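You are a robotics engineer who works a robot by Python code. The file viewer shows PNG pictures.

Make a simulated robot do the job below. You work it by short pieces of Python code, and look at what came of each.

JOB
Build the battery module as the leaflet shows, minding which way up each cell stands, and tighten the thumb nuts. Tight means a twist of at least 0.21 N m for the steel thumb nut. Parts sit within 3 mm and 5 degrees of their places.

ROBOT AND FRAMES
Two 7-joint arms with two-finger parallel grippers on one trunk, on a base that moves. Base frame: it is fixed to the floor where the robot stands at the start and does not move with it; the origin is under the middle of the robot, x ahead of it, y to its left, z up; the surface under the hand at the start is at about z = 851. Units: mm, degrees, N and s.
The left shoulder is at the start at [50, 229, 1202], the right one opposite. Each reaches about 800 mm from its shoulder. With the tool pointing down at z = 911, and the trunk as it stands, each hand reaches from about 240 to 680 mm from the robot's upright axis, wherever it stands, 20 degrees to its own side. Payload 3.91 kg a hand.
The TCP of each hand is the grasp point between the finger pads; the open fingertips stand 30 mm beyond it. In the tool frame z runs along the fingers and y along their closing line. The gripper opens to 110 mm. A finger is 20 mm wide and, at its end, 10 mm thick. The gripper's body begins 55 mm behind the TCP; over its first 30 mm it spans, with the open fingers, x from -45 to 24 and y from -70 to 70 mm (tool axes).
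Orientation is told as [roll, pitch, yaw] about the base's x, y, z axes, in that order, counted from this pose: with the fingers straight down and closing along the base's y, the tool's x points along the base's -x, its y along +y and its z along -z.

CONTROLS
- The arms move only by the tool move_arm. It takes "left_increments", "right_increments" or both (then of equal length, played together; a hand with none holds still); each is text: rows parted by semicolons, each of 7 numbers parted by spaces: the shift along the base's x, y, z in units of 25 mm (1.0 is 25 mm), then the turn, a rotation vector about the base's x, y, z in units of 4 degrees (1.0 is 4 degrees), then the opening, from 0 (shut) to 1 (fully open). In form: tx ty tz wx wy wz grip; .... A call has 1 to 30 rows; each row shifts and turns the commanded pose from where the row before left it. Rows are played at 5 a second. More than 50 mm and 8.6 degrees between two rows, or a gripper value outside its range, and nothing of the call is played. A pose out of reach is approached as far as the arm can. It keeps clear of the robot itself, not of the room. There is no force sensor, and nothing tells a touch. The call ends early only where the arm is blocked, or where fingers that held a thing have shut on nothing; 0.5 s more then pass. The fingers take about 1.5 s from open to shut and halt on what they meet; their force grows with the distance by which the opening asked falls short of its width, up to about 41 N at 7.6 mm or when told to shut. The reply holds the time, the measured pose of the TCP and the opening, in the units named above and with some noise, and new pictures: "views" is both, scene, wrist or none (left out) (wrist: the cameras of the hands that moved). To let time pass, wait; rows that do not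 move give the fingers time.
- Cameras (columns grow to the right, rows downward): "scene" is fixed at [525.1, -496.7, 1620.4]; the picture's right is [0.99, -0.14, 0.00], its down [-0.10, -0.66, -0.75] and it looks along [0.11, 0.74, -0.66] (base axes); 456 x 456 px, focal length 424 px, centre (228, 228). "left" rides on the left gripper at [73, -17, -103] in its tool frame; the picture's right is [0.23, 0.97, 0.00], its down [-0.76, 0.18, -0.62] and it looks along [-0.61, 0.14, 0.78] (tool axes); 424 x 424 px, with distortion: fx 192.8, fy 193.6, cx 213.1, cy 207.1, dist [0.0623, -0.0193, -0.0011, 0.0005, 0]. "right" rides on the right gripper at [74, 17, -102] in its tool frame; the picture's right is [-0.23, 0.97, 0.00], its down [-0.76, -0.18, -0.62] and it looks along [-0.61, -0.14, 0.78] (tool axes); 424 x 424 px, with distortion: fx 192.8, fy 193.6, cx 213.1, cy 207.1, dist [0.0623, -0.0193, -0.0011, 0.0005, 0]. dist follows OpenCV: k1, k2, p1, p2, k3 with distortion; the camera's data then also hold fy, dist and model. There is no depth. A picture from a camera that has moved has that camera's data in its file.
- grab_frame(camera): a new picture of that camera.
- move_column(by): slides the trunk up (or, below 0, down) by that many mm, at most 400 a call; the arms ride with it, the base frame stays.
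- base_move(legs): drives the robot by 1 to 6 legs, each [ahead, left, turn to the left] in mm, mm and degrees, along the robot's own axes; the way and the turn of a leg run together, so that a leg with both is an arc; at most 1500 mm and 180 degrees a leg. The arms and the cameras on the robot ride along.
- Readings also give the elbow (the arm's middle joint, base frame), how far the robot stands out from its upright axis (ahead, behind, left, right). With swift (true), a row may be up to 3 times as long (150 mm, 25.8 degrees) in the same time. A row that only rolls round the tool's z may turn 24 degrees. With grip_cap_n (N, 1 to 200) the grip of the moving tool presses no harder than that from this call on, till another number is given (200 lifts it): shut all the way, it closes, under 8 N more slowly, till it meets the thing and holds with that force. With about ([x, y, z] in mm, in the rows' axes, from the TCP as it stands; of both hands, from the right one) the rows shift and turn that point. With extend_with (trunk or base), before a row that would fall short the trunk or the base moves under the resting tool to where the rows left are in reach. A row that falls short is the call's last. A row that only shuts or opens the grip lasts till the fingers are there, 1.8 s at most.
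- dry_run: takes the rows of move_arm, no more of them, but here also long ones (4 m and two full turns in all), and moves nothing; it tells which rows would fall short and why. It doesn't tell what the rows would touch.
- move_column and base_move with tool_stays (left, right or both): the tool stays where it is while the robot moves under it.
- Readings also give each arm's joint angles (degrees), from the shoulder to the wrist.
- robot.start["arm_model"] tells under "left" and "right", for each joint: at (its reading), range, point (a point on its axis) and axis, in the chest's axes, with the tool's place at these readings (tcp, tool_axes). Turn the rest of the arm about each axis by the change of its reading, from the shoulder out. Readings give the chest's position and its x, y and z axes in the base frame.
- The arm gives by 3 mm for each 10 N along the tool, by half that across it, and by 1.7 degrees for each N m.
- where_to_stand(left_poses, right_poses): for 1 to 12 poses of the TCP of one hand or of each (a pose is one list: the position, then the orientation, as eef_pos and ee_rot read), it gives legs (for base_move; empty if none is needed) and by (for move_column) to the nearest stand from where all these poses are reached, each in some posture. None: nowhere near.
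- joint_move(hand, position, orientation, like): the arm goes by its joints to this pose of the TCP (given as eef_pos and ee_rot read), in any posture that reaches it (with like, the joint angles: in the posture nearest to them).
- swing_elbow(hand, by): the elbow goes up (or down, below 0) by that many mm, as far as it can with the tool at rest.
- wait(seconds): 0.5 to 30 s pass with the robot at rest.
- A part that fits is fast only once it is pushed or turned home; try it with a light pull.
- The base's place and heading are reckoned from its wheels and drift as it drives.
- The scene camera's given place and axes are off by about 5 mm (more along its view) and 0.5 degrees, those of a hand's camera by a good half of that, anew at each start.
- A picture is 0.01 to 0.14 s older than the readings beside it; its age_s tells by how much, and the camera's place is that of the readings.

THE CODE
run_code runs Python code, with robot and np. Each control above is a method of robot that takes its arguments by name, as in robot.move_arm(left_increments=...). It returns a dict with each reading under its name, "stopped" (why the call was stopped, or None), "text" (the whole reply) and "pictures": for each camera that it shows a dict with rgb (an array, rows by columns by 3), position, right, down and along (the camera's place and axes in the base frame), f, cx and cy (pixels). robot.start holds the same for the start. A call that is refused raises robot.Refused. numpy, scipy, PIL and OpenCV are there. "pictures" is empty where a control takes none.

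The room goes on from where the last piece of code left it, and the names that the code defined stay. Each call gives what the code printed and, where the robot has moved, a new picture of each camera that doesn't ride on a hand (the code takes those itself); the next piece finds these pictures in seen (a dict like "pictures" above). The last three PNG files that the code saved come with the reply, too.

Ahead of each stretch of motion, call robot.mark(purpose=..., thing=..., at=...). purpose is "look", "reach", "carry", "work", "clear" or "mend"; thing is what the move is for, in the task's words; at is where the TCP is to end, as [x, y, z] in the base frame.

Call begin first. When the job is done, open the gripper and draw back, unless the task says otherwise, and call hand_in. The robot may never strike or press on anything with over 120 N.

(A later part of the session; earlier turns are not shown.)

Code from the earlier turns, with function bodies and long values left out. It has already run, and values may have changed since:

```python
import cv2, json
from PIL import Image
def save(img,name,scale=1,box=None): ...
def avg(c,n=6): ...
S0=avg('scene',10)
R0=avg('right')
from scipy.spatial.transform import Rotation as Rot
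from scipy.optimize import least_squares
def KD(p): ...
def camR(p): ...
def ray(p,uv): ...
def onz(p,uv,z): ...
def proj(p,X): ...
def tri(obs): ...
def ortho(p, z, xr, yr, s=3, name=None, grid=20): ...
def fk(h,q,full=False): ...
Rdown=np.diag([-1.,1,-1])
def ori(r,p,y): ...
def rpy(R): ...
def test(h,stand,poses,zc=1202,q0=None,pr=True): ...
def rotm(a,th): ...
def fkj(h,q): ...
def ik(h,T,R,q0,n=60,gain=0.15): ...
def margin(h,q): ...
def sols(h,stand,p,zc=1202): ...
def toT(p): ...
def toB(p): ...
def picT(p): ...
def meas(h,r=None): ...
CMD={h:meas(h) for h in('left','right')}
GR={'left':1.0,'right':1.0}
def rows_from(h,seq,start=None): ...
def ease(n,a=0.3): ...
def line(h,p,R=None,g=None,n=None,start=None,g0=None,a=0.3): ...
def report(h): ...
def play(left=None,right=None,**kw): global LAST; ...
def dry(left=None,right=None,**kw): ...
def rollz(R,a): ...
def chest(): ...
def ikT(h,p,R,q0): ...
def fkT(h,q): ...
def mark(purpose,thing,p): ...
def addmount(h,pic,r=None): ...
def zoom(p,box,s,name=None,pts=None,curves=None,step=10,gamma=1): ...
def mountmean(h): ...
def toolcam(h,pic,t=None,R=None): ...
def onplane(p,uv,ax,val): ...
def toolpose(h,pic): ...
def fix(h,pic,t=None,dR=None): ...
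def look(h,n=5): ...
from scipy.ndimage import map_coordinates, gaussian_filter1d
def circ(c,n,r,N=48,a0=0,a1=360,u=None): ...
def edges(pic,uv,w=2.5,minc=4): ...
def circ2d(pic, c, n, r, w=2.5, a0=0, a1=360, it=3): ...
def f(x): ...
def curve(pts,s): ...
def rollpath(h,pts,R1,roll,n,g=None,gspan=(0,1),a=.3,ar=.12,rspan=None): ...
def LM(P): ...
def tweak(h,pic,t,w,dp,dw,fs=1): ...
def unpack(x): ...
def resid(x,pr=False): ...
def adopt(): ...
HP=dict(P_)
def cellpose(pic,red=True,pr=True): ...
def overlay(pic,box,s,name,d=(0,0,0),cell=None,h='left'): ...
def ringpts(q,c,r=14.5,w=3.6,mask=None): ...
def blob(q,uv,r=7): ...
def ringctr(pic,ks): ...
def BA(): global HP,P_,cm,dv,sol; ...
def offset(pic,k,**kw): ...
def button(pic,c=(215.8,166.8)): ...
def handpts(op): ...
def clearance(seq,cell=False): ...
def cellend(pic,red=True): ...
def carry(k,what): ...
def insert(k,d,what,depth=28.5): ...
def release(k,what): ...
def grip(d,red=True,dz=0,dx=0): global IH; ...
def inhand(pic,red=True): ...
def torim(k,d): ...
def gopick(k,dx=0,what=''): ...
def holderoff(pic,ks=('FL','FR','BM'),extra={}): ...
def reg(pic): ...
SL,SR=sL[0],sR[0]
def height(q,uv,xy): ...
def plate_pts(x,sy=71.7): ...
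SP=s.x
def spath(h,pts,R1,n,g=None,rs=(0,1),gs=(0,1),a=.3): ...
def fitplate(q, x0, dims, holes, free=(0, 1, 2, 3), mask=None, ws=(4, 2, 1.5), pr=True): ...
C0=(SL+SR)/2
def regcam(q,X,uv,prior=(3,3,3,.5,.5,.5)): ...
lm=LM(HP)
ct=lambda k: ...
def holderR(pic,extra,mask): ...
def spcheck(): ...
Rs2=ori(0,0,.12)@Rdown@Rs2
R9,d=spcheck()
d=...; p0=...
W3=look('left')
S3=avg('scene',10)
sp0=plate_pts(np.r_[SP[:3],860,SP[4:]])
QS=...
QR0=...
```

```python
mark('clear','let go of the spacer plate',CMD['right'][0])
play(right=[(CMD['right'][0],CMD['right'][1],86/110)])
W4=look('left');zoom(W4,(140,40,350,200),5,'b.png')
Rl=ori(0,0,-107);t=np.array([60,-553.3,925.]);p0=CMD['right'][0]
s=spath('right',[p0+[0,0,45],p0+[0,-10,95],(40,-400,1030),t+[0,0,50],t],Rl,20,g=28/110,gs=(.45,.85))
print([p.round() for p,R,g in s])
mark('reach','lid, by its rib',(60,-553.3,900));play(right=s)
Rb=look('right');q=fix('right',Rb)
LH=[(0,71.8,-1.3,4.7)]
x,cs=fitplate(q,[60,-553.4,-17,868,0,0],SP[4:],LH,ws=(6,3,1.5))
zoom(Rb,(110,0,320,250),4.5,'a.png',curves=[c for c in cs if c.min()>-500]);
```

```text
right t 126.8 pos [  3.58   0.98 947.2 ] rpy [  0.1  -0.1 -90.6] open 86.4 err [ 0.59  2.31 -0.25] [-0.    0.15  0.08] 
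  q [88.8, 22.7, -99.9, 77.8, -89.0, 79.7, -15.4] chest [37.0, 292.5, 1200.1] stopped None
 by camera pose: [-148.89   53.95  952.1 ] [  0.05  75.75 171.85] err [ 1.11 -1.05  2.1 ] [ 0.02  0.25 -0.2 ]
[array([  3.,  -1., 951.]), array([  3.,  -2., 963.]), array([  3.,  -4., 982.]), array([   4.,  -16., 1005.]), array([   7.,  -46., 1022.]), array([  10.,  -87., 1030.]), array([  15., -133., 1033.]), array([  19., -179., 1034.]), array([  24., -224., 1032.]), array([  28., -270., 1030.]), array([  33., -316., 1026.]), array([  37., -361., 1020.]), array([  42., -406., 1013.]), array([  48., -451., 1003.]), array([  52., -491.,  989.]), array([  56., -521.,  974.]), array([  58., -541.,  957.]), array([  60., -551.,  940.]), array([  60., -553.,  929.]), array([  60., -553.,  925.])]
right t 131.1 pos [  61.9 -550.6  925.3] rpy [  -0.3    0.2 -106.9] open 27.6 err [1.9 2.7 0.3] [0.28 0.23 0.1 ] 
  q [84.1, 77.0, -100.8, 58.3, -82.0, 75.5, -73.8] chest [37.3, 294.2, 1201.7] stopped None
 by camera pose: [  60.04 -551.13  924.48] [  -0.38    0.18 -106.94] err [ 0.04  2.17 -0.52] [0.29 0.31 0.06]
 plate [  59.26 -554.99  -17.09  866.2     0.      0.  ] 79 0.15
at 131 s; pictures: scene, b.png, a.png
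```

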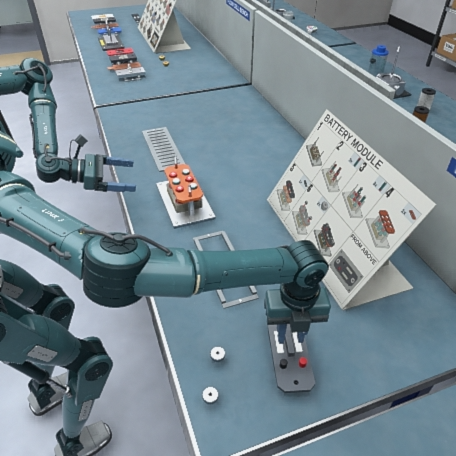

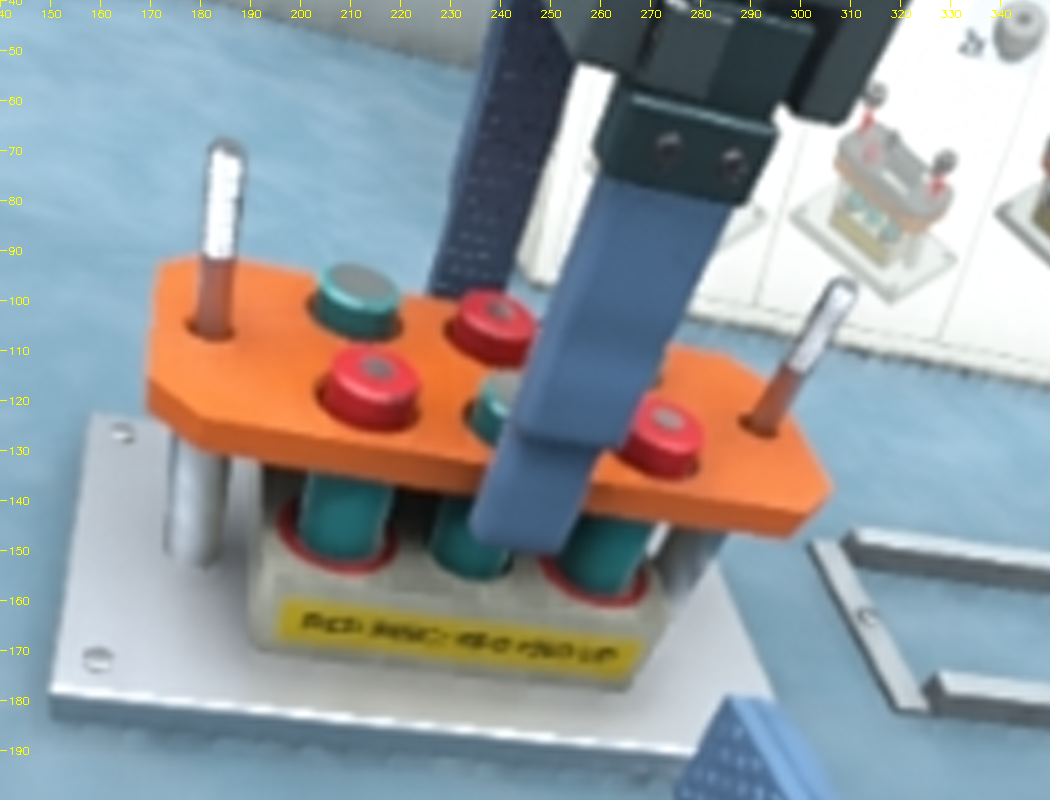

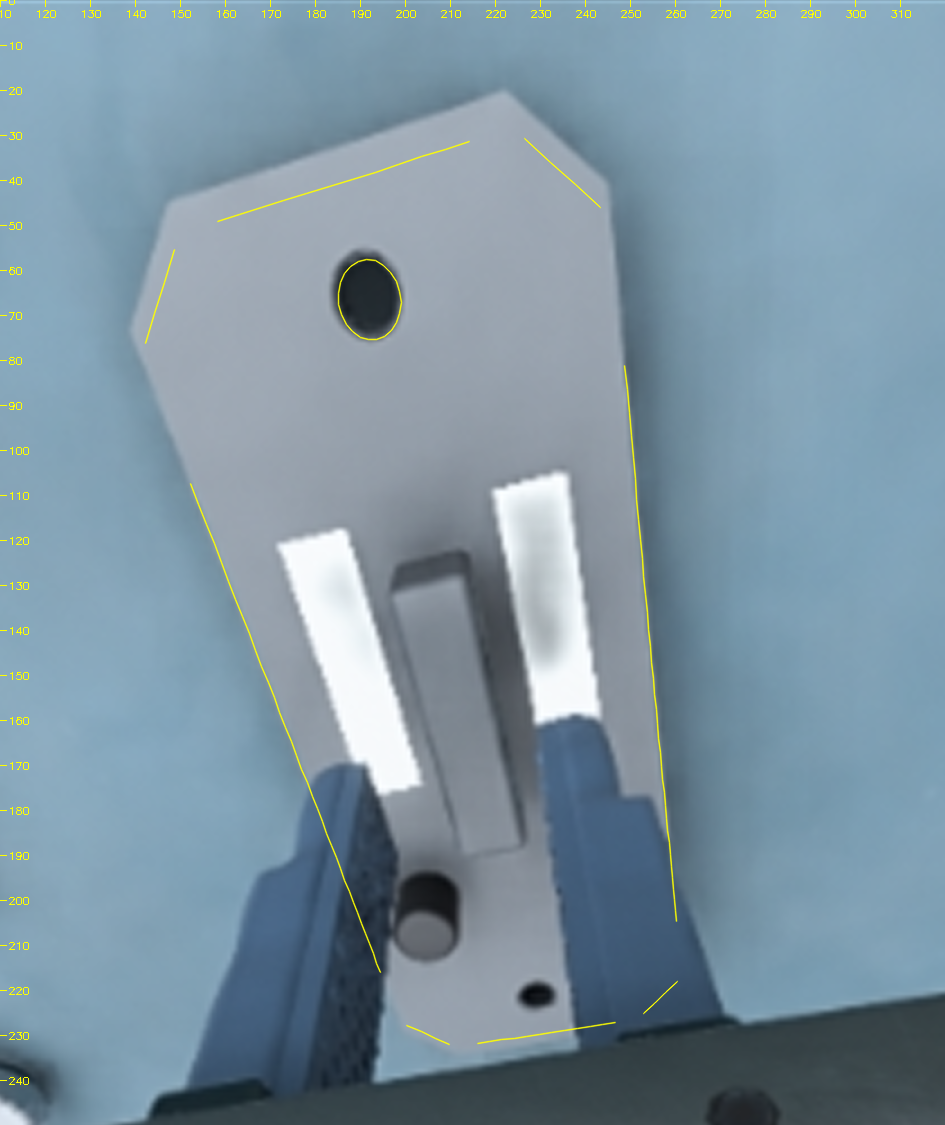

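```python
ob=np.array([(147.2,45),(222.3,19.8),(245.2,40.6),(138.7,73.5),(191.3,65.4),(229.3,221)]);idx=[0,1,2,7,8,9]
s=least_squares(lambda x:(proj(q,plate_pts(x,71.8)[idx])-ob).ravel(),[60,-553,-17,868,88,36,12]);print(s.x,s.fun);LD=s.x[4:];LX=s.x[:4]
def inlid(X):return (X-LX[[0,1,3]])@rotm([0,0,1],np.radians(LX[2]))
b=onz(q,[(198,126),(214,122.3)],LX[3]);print('rib foot',inlid(b));h=[height(q,(196.7,131.7),b[0]),height(q,(213.7,127.3),b[1])];print(inlid(np.array(h)))
print('rib far',inlid(onz(q,[(212.3,190.5),(226.5,187.7)],h[0][2])))
print('bars',inlid(onz(q,[(171.5,121),(186.7,117.2),(219.2,108.8),(236,104.6),(204,174.2)],LX[3]+1)))
print('terminal',inlid(onz(q,(204.7,207.7),LX[3]+13)))
```

```text
[  59.7  -554.27  -16.89  866.47   87.63   36.27   12.09] [-0.12 -0.16 -0.01  0.19  0.   -0.01 -0.01  0.    0.08 -0.02  0.13 -0.03]
rib foot [[-6.29 34.54  0.  ]
 [ 6.76 34.31  0.  ]]
[[-6.31 34.55 13.91]
 [ 6.6  34.35 12.7 ]]
rib far [[ -7.07 -18.47  13.91]
 [  6.16 -18.43  13.91]]
bars [[-25.27  42.9    1.  ]
 [-12.86  42.86   1.  ]
 [ 12.74  42.81   1.  ]
 [ 25.4   42.61   1.  ]
 [-12.56  -7.37   1.  ]]
terminal [[-19.24 -37.04  13.  ]]
at 131 s; pictures: none, as the robot has not moved
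```

```python
Rl=ori(-.2,-.2,0)@Rdown@ori(0,0,-106.95)
play(right=line('right',(59.9,-555.3,900),Rl,n=4))
LH=[(0,71.8,0,4.9),(0,-71.8,0,4.9)]
def lidfit(pic,x0,free=range(4)):
    im=pic['rgb'].astype(int);m=np.zeros((424,424),np.uint8)
    for poly in([(176,166),(204,164),(210,190),(205,245),(140,245)],[(218,158),(246,155),(280,232),(222,236)],[(0,262),(150,244),(320,216),(424,200),(424,424),(0,424)]):cv2.fillPoly(m,[np.int32(poly)],1)
    x,cs=fitplate(fix('right',pic),x0,LD,LH,free=free,mask=m,ws=(5,2.5,1.5));p,R=toolpose('right',pic)
    Rp=Rot.from_euler('zxy',[x[2],x[4],x[5]],degrees=True).as_matrix()
    print(' in hand',R.T@(x[[0,1,3]]-p));return x,cs,(R.T@(x[[0,1,3]]-p),R.T@Rp)
Rc=look('right');x,cs,ih=lidfit(Rc,np.r_[LX,0,0])
assert abs(ih[0][1])<2.5 and 31<ih[0][2]<36
p=CMD['right'][0]+Rl@[0,ih[0][1]*.8,0]
play(right=([(p,Rl,23/110)] if abs(ih[0][1])>1 else [])+[(p if abs(ih[0][1])>1 else CMD['right'][0],Rl,0)])
Rd=look('right');x,cs,LIH=lidfit(Rd,x)
zoom(Rd,(110,0,320,250),4.5,'a.png',curves=[c for c in cs if c.min()>-500]);
```

```text
right t 132.2 pos [  58.22 -553.5   900.  ] rpy [   0.1   -0.5 -106.8] open 27.6 err [-1.68  1.8   0.  ] [-0.31  0.25  0.15] 
  q [80.4, 76.2, -101.5, 57.4, -80.8, 71.2, -74.2] chest [37.2, 294.1, 1201.7] stopped None
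 by camera pose: [  58.61 -553.1   899.97] [   0.16   -0.47 -106.73] err [-1.29  2.2  -0.03] [-0.29  0.19  0.22]
 plate [  60.51 -553.59  -16.8   867.22    0.      0.  ] 85 0.1
 in hand [ 0.35  1.87 32.75]
right t 132.9 pos [  61.59 -553.5   899.5 ] rpy [   0.1   -0.5 -106.8] open 13.5 err [ 0.26  2.24 -0.51] [-0.31  0.25  0.15] 
  q [80.4, 75.6, -101.5, 56.6, -80.6, 71.4, -74.5] chest [37.2, 294.1, 1201.7] stopped None
 by camera pose: [  59.73 -553.85  899.85] [   0.1    -0.45 -106.85] err [-1.6   1.89 -0.15] [-0.25  0.24  0.1 ]
 plate [  59.23 -554.65  -16.81  866.97    0.      0.  ] 84 0.1
 in hand [-0.65 -0.3  32.88]
at 133 s; pictures: scene, a.png
```

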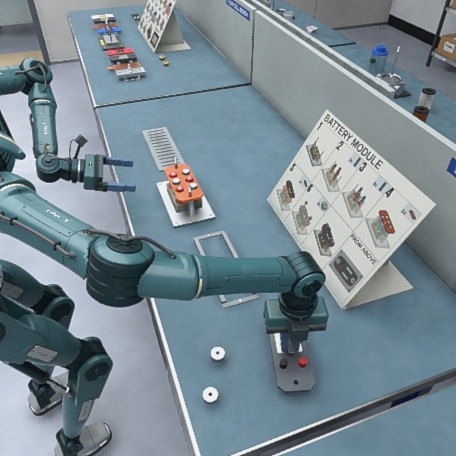

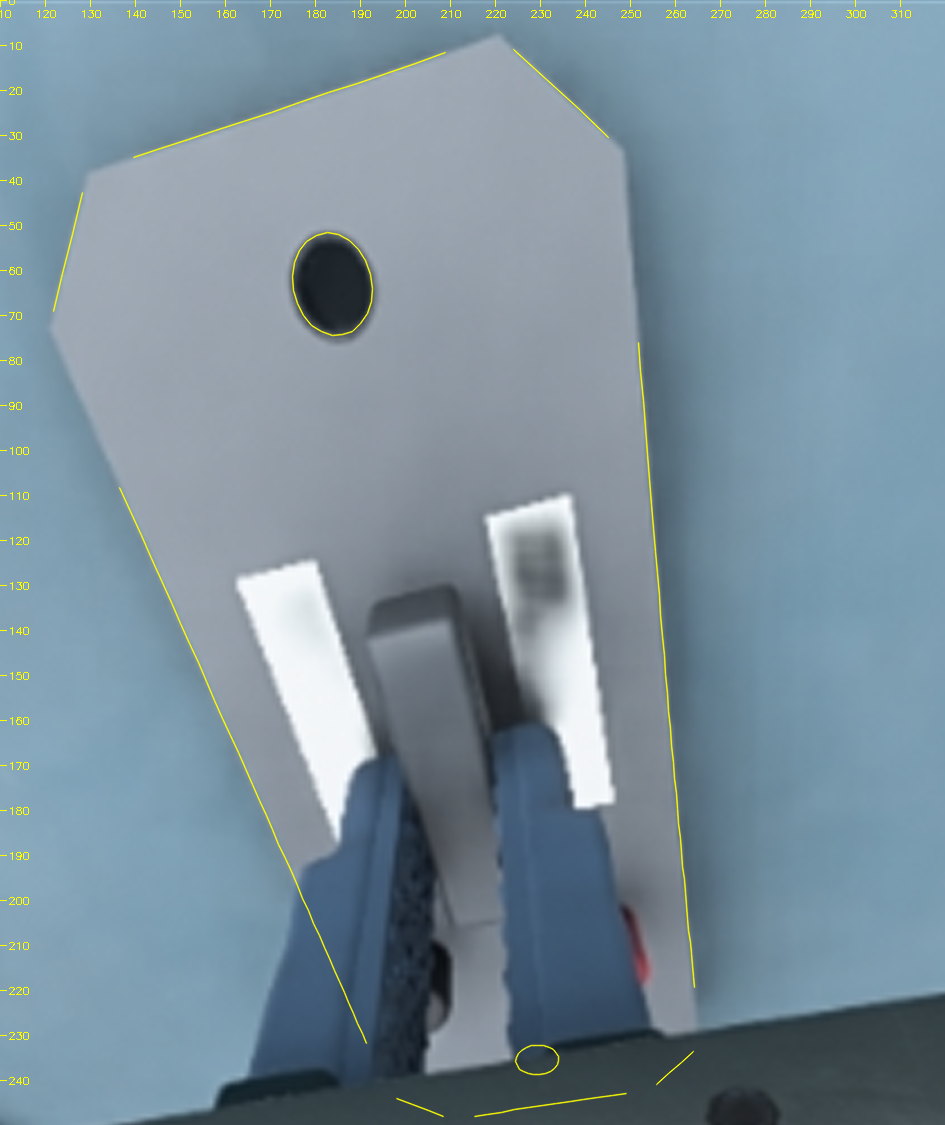

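```python
Rgoal=rotm([0,0,1],np.radians(180-.6))@LIH[1].T
t=np.r_[C0[:2],990]-Rgoal@LIH[0];print(t,rpy(Rgoal))
p0=CMD['right'][0]
s=rollpath('right',[p0+[0,0,50],p0+[-10,20,150],t+[0,-130,25],t+[0,-20,20],t],Rgoal,163.8,25,a=.25,ar=.13,rspan=(1,24))
print([p.round() for p,R,g in s]);r=robot.dry_run(right_increments=rows_from('right',s+[(t-[0,0,52],Rgoal,0)]));print(r['text'])
assert 'every row is in reach' in r['text']
mark('carry','lid onto the studs, red terminal at the front left',t-[0,0,49]);play(right=s)
Re=look('right');p,R=toolpose('right',Re);c=p+R@LIH[0]
x,cs,ih=lidfit(Re,[c[0],c[1],179.4,c[2],0,0],free=range(6))
zoom(Re,(90,0,330,250),4.5,'a.png',pts=proj(fix('right',Re),[SR]+[LM(HP)[k] for k in('pFL','pBL','pBR','pFR')]),curves=[c for c in cs if c.min()>-500])
W5=look('left',8);zoom(W5,(140,0,370,200),6,'b.png');
```

```text
[   1.52   -1.95 1022.88] [ 0.1  -0.45 89.35]
[array([  61., -556.,  903.]), array([  61., -556.,  911.]), array([  61., -555.,  925.]), array([  60., -552.,  944.]), array([  58., -544.,  967.]), array([  55., -528.,  992.]), array([  50., -501., 1013.]), array([  45., -470., 1026.]), array([  40., -437., 1034.]), array([  36., -403., 1040.]), array([  31., -369., 1043.]), array([  27., -335., 1045.]), array([  23., -301., 1047.]), array([  19., -267., 1048.]), array([  16., -233., 1048.]), array([  12., -199., 1047.]), array([   9., -165., 1047.]), array([   7., -131., 1046.]), array([   4.,  -97., 1045.]), array([   3.,  -66., 1043.]), array([   2.,  -42., 1039.]), array([   2.,  -23., 1035.]), array([   2.,  -11., 1029.]), array([   2.,   -4., 1025.]), array([   2.,   -2., 1023.])]
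every row is in reach
right t 138.4 pos [   0.29   -2.   1023.  ] rpy [-0.1 -0.4 89.6] open 13.4 err [-1.22 -0.05  0.12] [-0.05 -0.19  0.24] 
  q [97.3, 24.1, -99.1, 80.4, -82.3, 84.8, 164.8] chest [37.1, 293.5, 1200.7] stopped None
 by camera pose: [  -0.93    0.25 1022.65] [ 0.01 -0.35 89.49] err [-2.45  2.2  -0.23] [-0.1  -0.08  0.14]
 plate [ -1.79   0.84 180.36 990.58   1.88  -3.43] 77 0.22
 in hand [-0.38  0.86 32.07]
 by camera pose: [-148.71   53.9   952.1 ] [  0.06  75.74 171.85] err [ 1.29 -1.1   2.1 ] [ 0.02  0.26 -0.21]
at 138 s; pictures: scene, a.png, b.png
```

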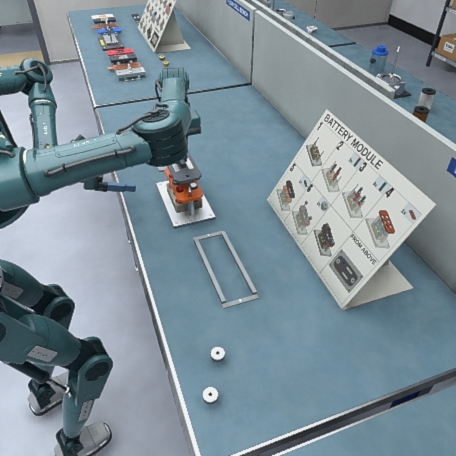

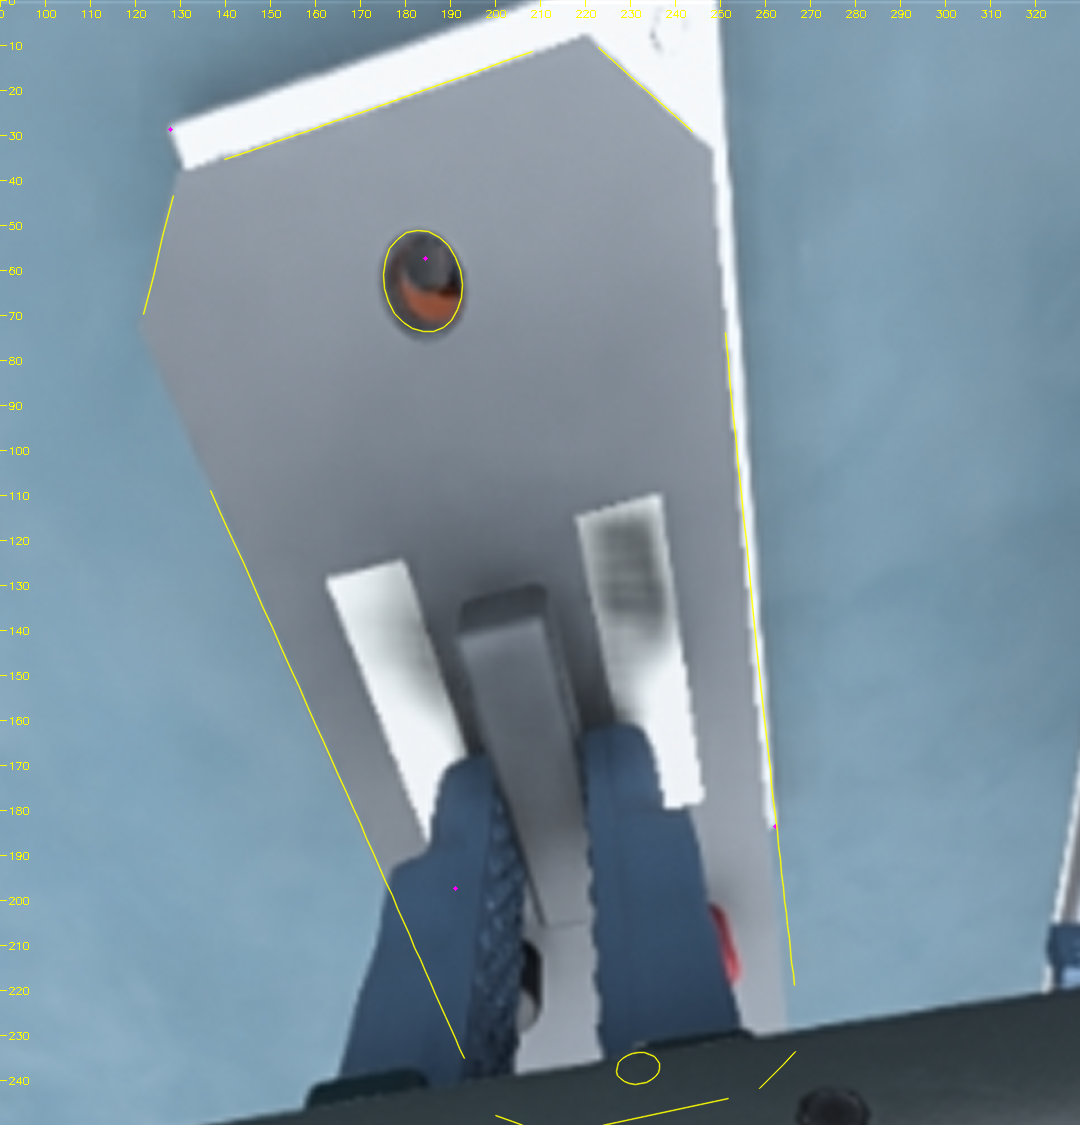

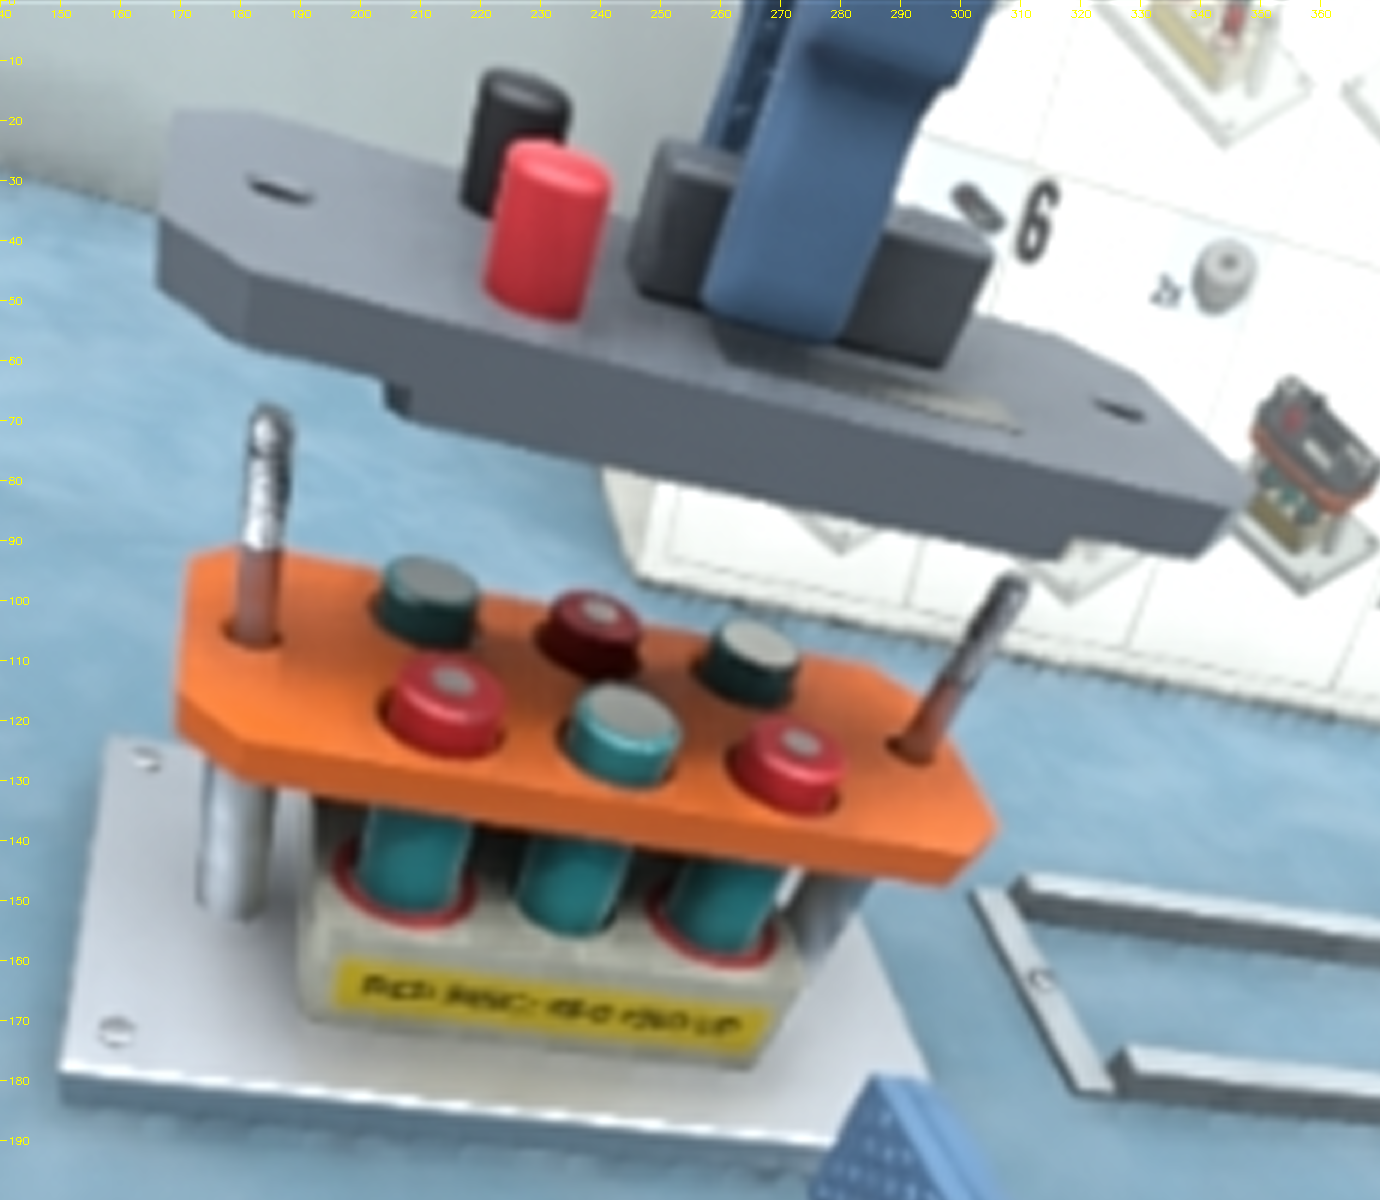

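```python
def holderR(pic,extra,mask):
    q=fix('right',pic);x=np.zeros(4)
    def W(x,P):return (np.array(P)-[C0[0],C0[1],0])@rotm([0,0,1],np.radians(x[3])).T+[C0[0],C0[1],0]+x[:3]
    for w in(2.5,1.5):
        D=[]
        for a,b in(('pFL','pBL'),('pBL','pBR'),('pBR','pFR'),('pFR','pFL')):
            P=lm[a]+np.linspace(.02,.98,50)[:,None]*(lm[b]-lm[a]);uv=proj(q,W(x,P));E,N,ok=edges(q,uv,w,15)
            ok&=map_coordinates(mask,[uv[:,1],uv[:,0]],order=0)==0;D.append((P[ok],E[ok],N[ok]))
        n=[len(d[0]) for d in D];P,E,N=[np.concatenate(v) for v in zip(*D)]
        s=least_squares(lambda x:np.r_[((proj(q,W(x,P))-E)*N).sum(1),np.ravel([4*(proj(q,W(x,X))[0]-u) for X,u in extra]),x*[.1,.1,1.5,.5]],x,loss='soft_l1',f_scale=.5);x=s.x
    print(' holder in right view',x,n,np.abs(s.fun).mean().round(2));return x
def lidcheck(pic):
    p,R=toolpose('right',pic);c=p+R@LIH[0];Rp=R@LIH[1];e=Rot.from_matrix(Rp).as_euler('zxy',degrees=True);q=fix('right',pic)
    m=np.zeros((424,424),np.uint8);O8=plate_pts([0,0,0,0,*LD])[:8];O8=np.concatenate([O8[i]+np.linspace(0,1,10)[:,None]*(O8[(i+1)%8]-O8[i]) for i in range(8)])
    cv2.fillPoly(m,[np.int32(np.round(proj(q,O8@Rp.T+c)))],1);m=cv2.dilate(m,np.ones((3,3),np.uint8));m[190:]=1
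    hx=holderR(pic,[],m);d=np.r_[c[:2]-C0[:2]-hx[:2],c[2]-hx[2],(e[0]%360)-180-HP['yaw']-hx[3]];print(' lid-holder, top z, yaw',d,'tilt',e[1:])
    a=zoom(pic,(165,40,200,80),20,curves=[proj(q,circ(SR+hx[:3]+[np.radians(hx[3])*72,0,0],(0,0,1),4))],step=5,gamma=.6);b=zoom(pic,(165,40,200,80),20,step=5,gamma=.6)
    Image.fromarray(np.hstack([a,b])).save('a.png');return d
d=lidcheck(Re)
play(right=line('right',CMD['right'][0]+[-d[0],-d[1],973.5-d[2]],n=4))
Rf=look('right');d=lidcheck(Rf)
W5=look('left',8);zoom(W5,(140,0,370,200),6,'b.png');
```

```text
holder in right view [-0.07 -0.65 -0.    0.06] [0, 1, 34, 43] 0.12
 lid-holder, top z, yaw [ -2.34   2.8  989.77   0.21] tilt [-0.1  -0.08]
right t 139.4 pos [   2.56   -2.89 1008.4 ] rpy [-0.2 -0.5 89.5] open 13.4 err [-1.29  1.86  1.8 ] [ 0.05 -0.3   0.14] 
  q [95.9, 24.3, -99.7, 80.2, -83.4, 83.3, 164.5] chest [37.2, 293.5, 1200.7] stopped None
 by camera pose: [   2.23   -0.29 1007.  ] [-0.07 -0.52 89.48] err [-1.62  4.46  0.39] [ 0.07 -0.17  0.12]
 holder in right view [ 1.1   0.78 -0.12  0.05] [1, 1, 33, 48] 0.11
 lid-holder, top z, yaw [ -0.29   0.92 974.24   0.22] tilt [ 0.07 -0.17]
 by camera pose: [-148.7    53.93  952.09] [  0.02  75.74 171.82] err [ 1.3  -1.07  2.09] [ 0.03  0.26 -0.2 ]
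at 139 s; pictures: scene, a.png, b.png
```

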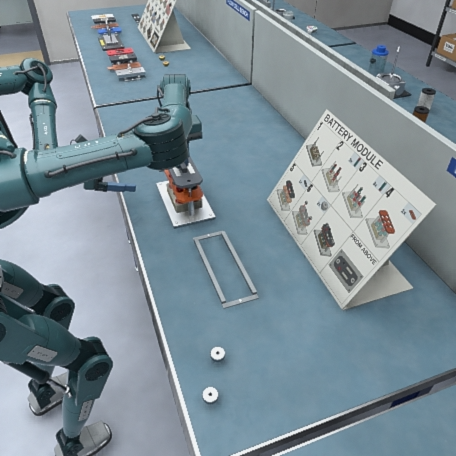

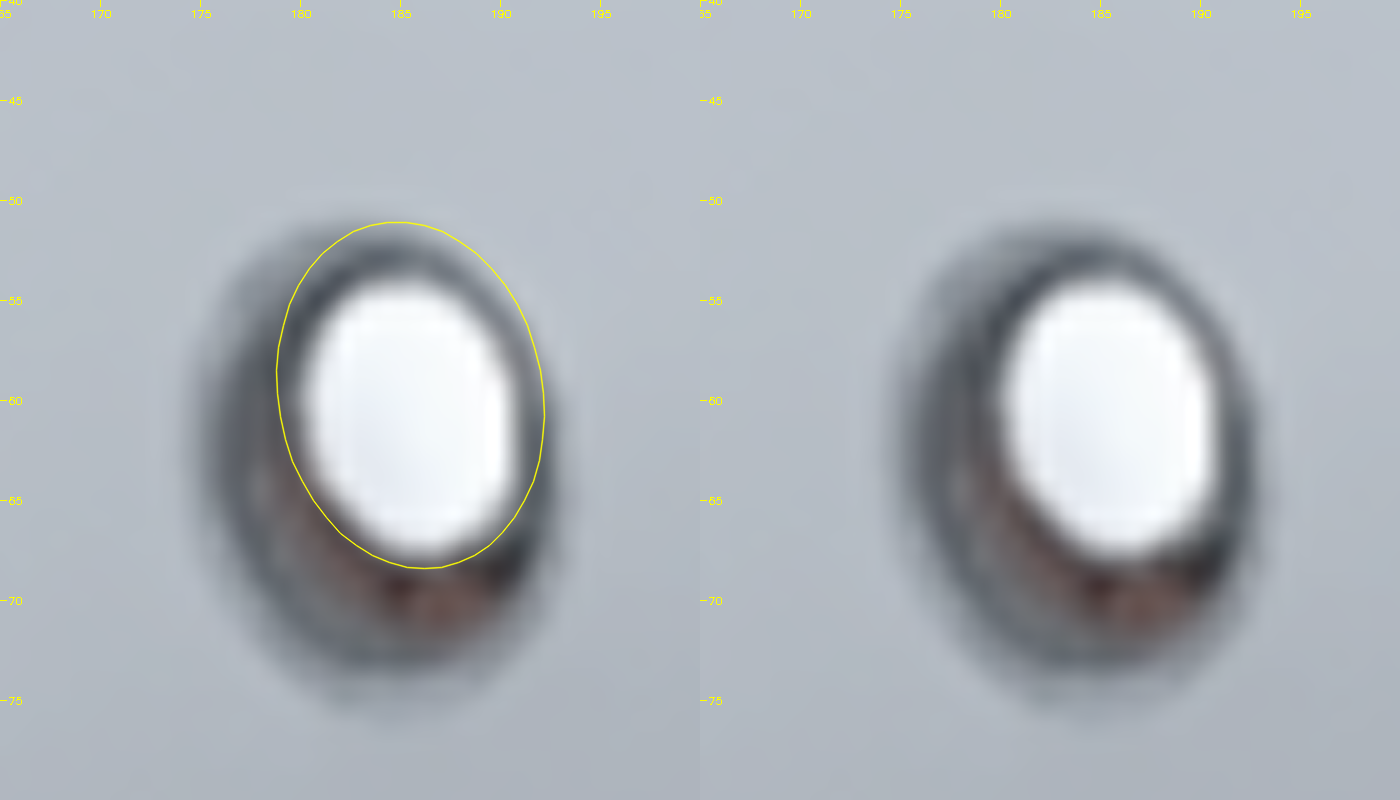

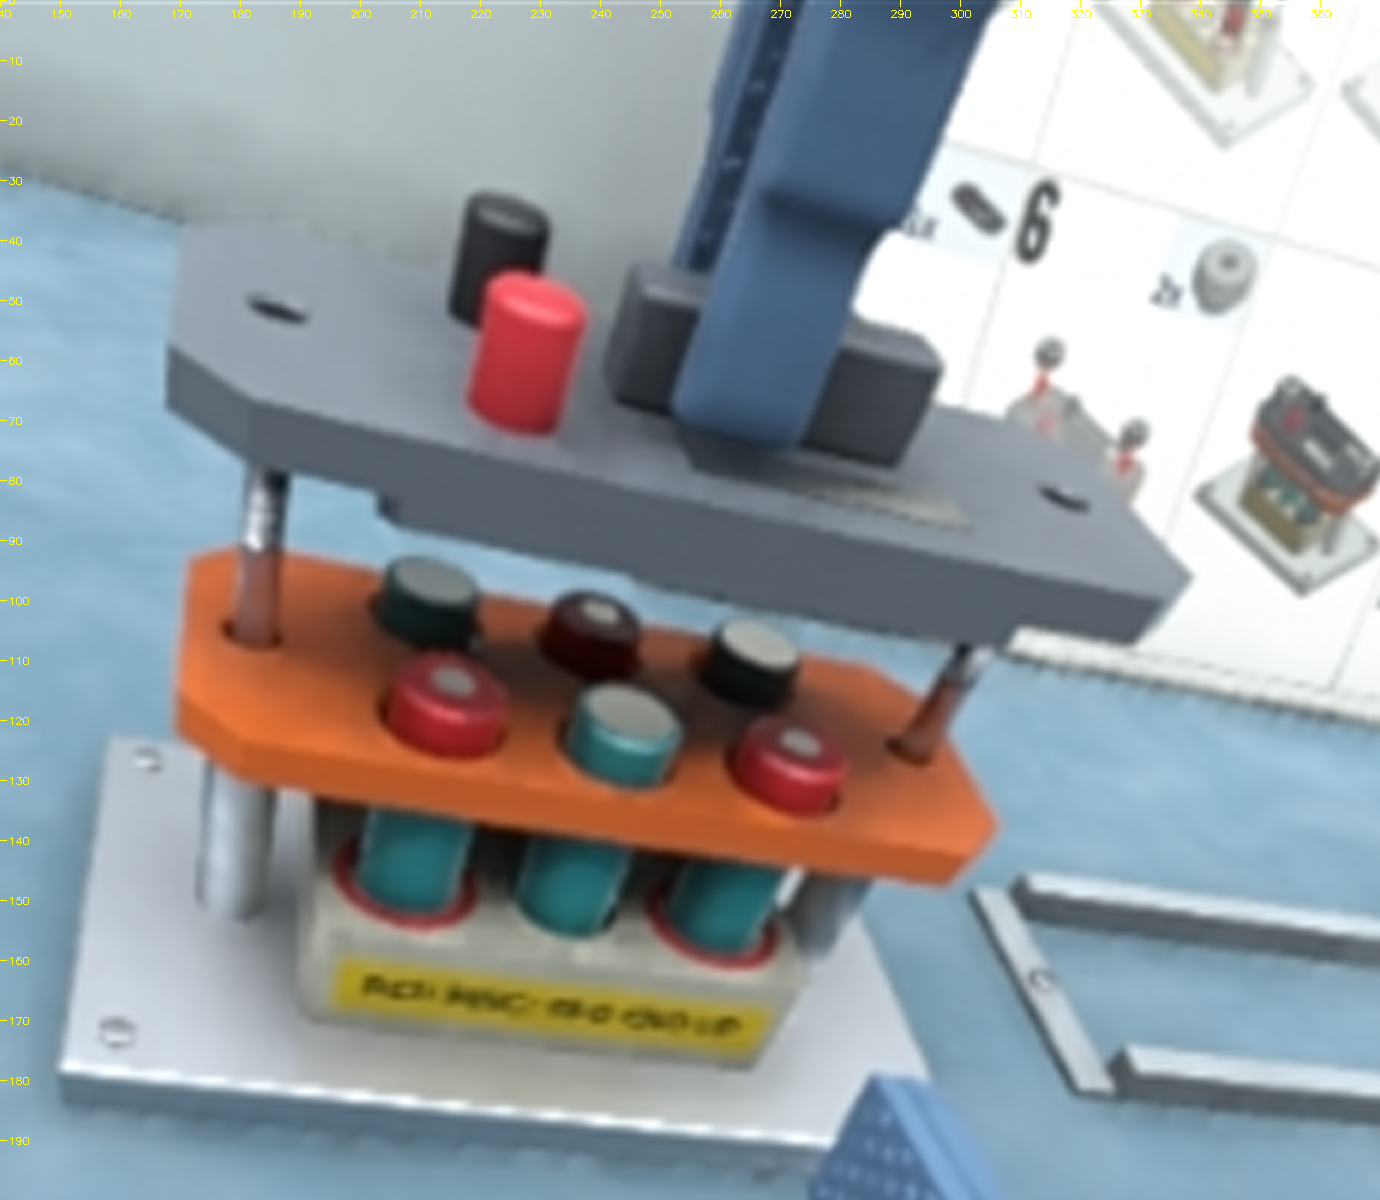

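```python
p0=CMD['right'][0];Rg=ori(0,0,-.18)@Rdown@CMD['right'][1]
play(right=spath('right',[p0+[.25,-.5,-1.5],p0+[.25,-.5,-10]],Rg,4,rs=(0,.4),a=.4))
Rg_=look('right');d=lidcheck(Rg_)
if d[2]<966:
    p0=CMD['right'][0]
    play(right=line('right',p0+[-d[0]*.5,0,940.3-d[2]],n=6))
    Rh=look('right');d=lidcheck(Rh);zoom(Rh,(90,0,330,250),4,'c.png')
W6=look('left',8);zoom(W6,(140,20,350,200),6,'b.png');
```

```text
right t 140.5 pos [  3.7   -4.25 996.4 ] rpy [-0.1 -0.4 89.6] open 13.4 err [-0.4  1.  -0.2] [-0.05 -0.19  0.42] 
  q [94.7, 24.3, -100.3, 80.0, -84.2, 82.2, 164.3] chest [37.1, 293.6, 1200.7] stopped None
 by camera pose: [  4.25  -2.25 996.72] [-0.05 -0.46 89.56] err [0.15 3.   0.12] [ 0.02 -0.14  0.38]
 holder in right view [ 2.04 -0.08  0.07  0.16] [0, 1, 32, 47] 0.11
 lid-holder, top z, yaw [  0.77  -0.21 963.77   0.18] tilt [ 0.02 -0.14]
right t 142.0 pos [  2.95  -2.97 974.8 ] rpy [ 0.  -0.4 89.5] open 13.4 err [-0.77  2.28  1.66] [-0.05 -0.09  0.32] 
  q [92.6, 23.9, -101.1, 79.3, -85.5, 80.3, 164.3] chest [36.9, 293.5, 1200.7] stopped None
 by camera pose: [  3.9   -1.57 975.76] [ 0.02 -0.36 89.48] err [0.18 3.68 2.62] [-0.09 -0.07  0.31]
 holder in right view [ 1.32 -0.38  0.57  0.19] [0, 3, 26, 42] 0.13
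 lid-holder, top z, yaw [  1.1    0.71 942.31   0.07] tilt [-0.09 -0.07]
 by camera pose: [-148.86   53.97  952.22] [  0.03  75.76 171.83] err [ 1.14 -1.03  2.22] [ 0.03  0.24 -0.19]
at 142 s; pictures: scene, a.png, c.png, b.png
```

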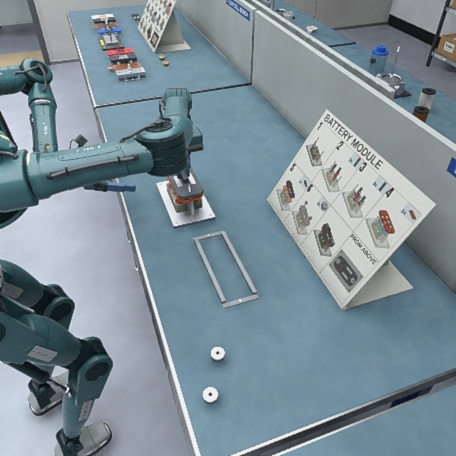

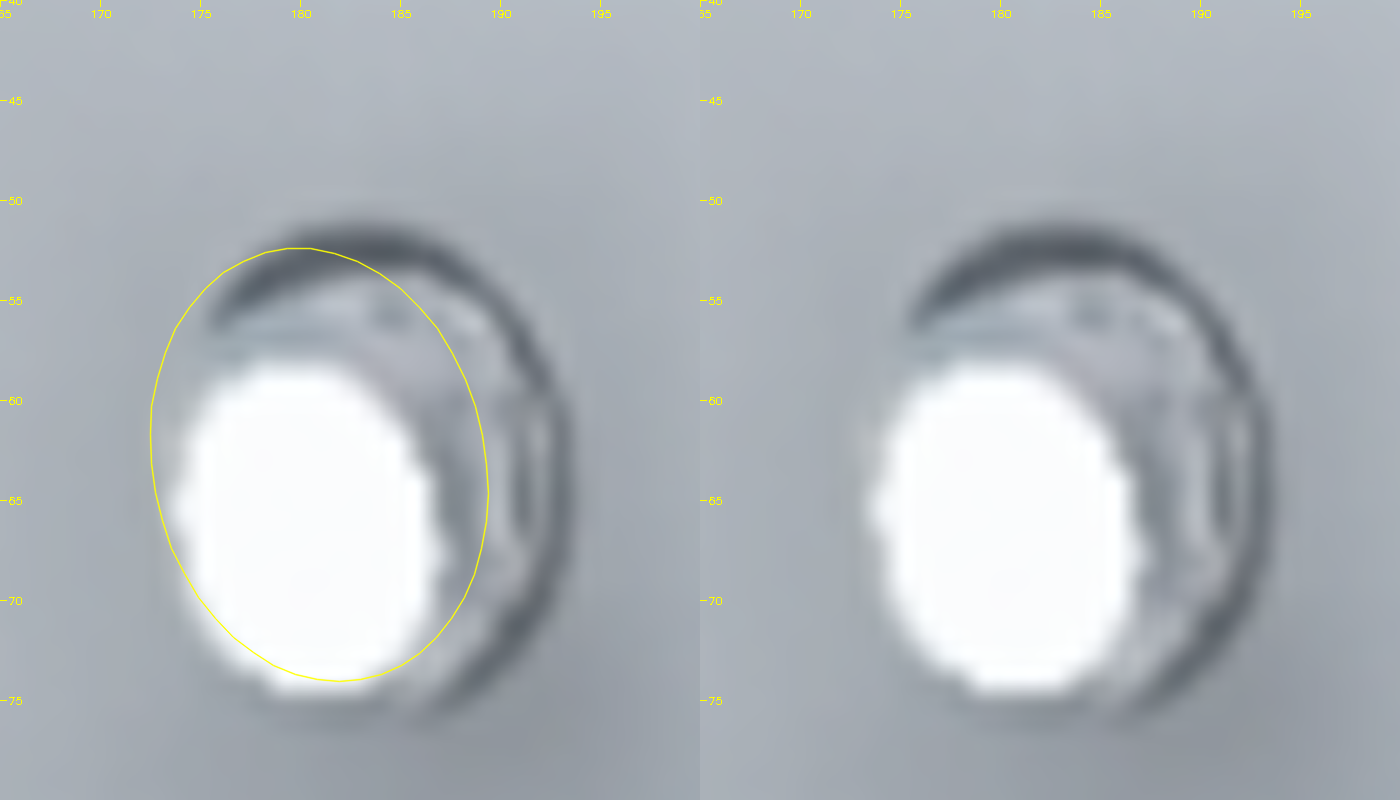

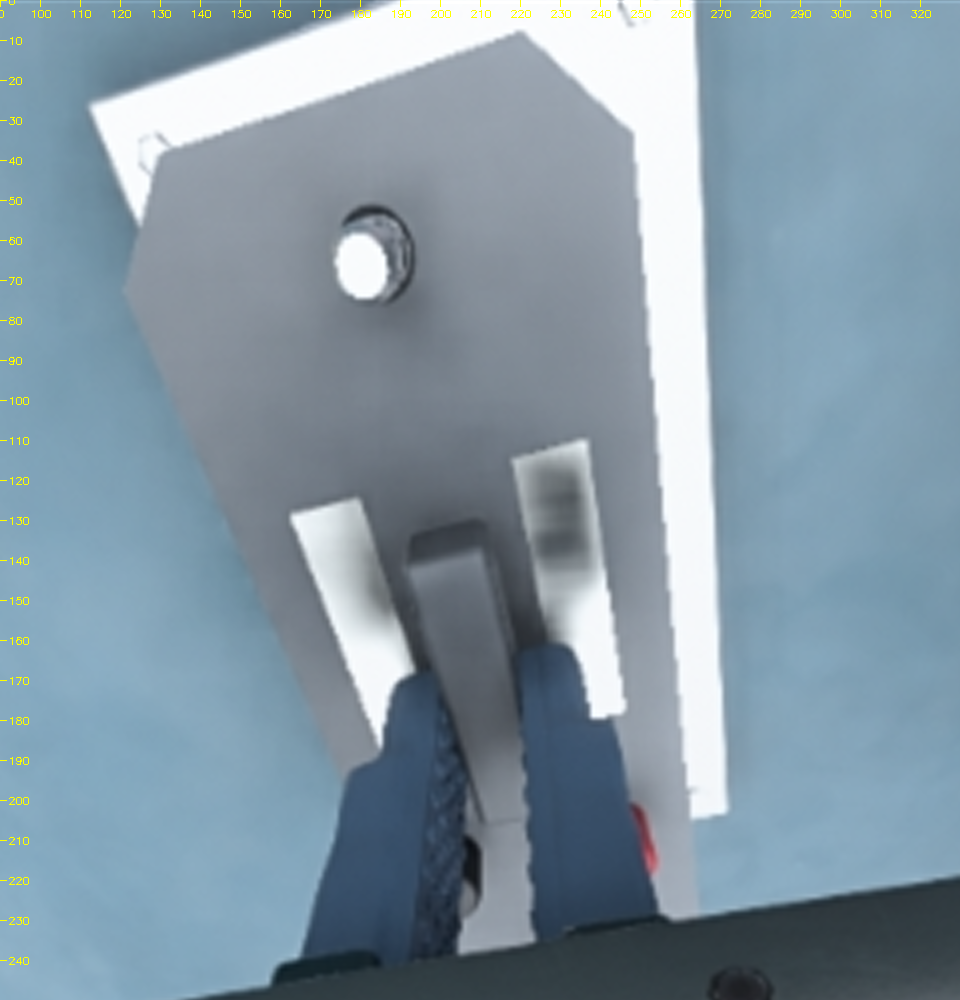

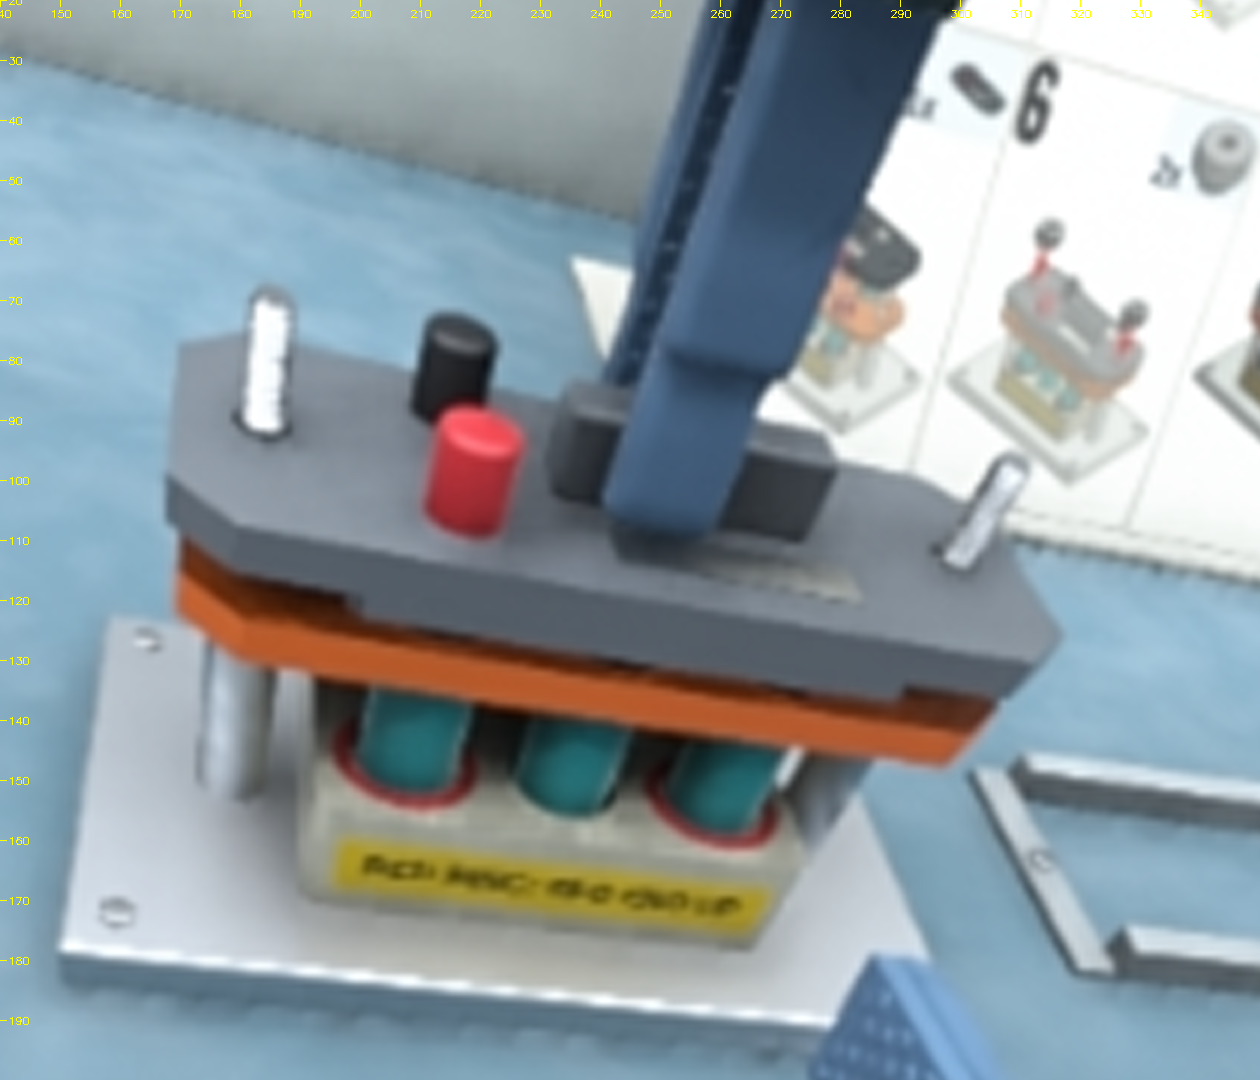

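```python
N1=np.array([-78.6,-511.4,868.7]);N2=np.array([-120.3,-587.6,868.7])
Rn=ori(0,0,-110);p0=CMD['right'][0];t=N1+[0,-2,42]
GR['right']=28/110
s=rollpath('right',[p0+[0,0,40],p0+[0,-20,75],(-50,-380,1030),t+[0,0,55],t],Rn,-160.5,23,g=44/110,gspan=(.3,.6),a=.25,ar=.1,rspan=(2,23))
GR['right']=0
ex=[(N1+[0,0,17],Rn,.4),(N1+[0,0,130],Rn,.4),((0,-73,1020),ori(0,0,52),.4),((0,-73,985),ori(0,0,52),.4),((0,-73,985),ori(0,0,-108),.4),((0,-73,980),ori(0,0,92),.4),((0,-73,1030),ori(0,0,92),.4),(N2+[0,0,130],Rn,.4),(N2+[0,0,17],Rn,.4),(N2+[0,0,130],Rn,.4),((0,71,1030),ori(0,0,52),.4),((0,71,985),ori(0,0,-108),.4),((0,71,980),ori(0,0,92),.4)]
dry(right=s[::3]+ex)
mark('clear','let go of the lid',CMD['right'][0])
play(right=[(CMD['right'][0],CMD['right'][1],28/110)])
mark('reach','first thumb nut',N1+[0,0,17]);play(right=s)
Ri=look('right');zoom(Ri,(140,100,290,240),7,'a.png',pts=proj(fix('right',Ri),N1))
W7=look('left',10);zoom(W7,(140,20,350,200),6,'b.png');
```

```text
every row is in reach
right t 142.7 pos [  4.18  -3.44 972.8 ] rpy [ 0.1 -0.4 89.4] open 28.3 err [ 0.46  1.82 -0.34] [-0.05  0.01  0.23] 
  q [92.5, 23.9, -101.1, 79.2, -85.6, 80.2, 164.3] chest [37.0, 293.5, 1200.7] stopped None
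right t 147.7 pos [ -79.37 -512.45  909.6 ] rpy [  -0.2   -0.1 -109.9] open 42.4 err [-0.77  0.95 -1.1 ] [-0.03  0.22  0.1 ] 
  q [93.3, 102.8, -111.3, 101.0, -94.1, 72.6, -52.2] chest [37.1, 293.5, 1200.8] stopped None
 by camera pose: [ -80.   -512.28  910.21] [  -0.28    0.06 -109.97] err [-1.4   1.12 -0.49] [0.15 0.25 0.03]
 by camera pose: [-148.81   53.95  951.99] [  0.03  75.74 171.83] err [ 1.19 -1.05  1.99] [ 0.03  0.26 -0.2 ]
at 148 s; pictures: scene, a.png, b.png
```

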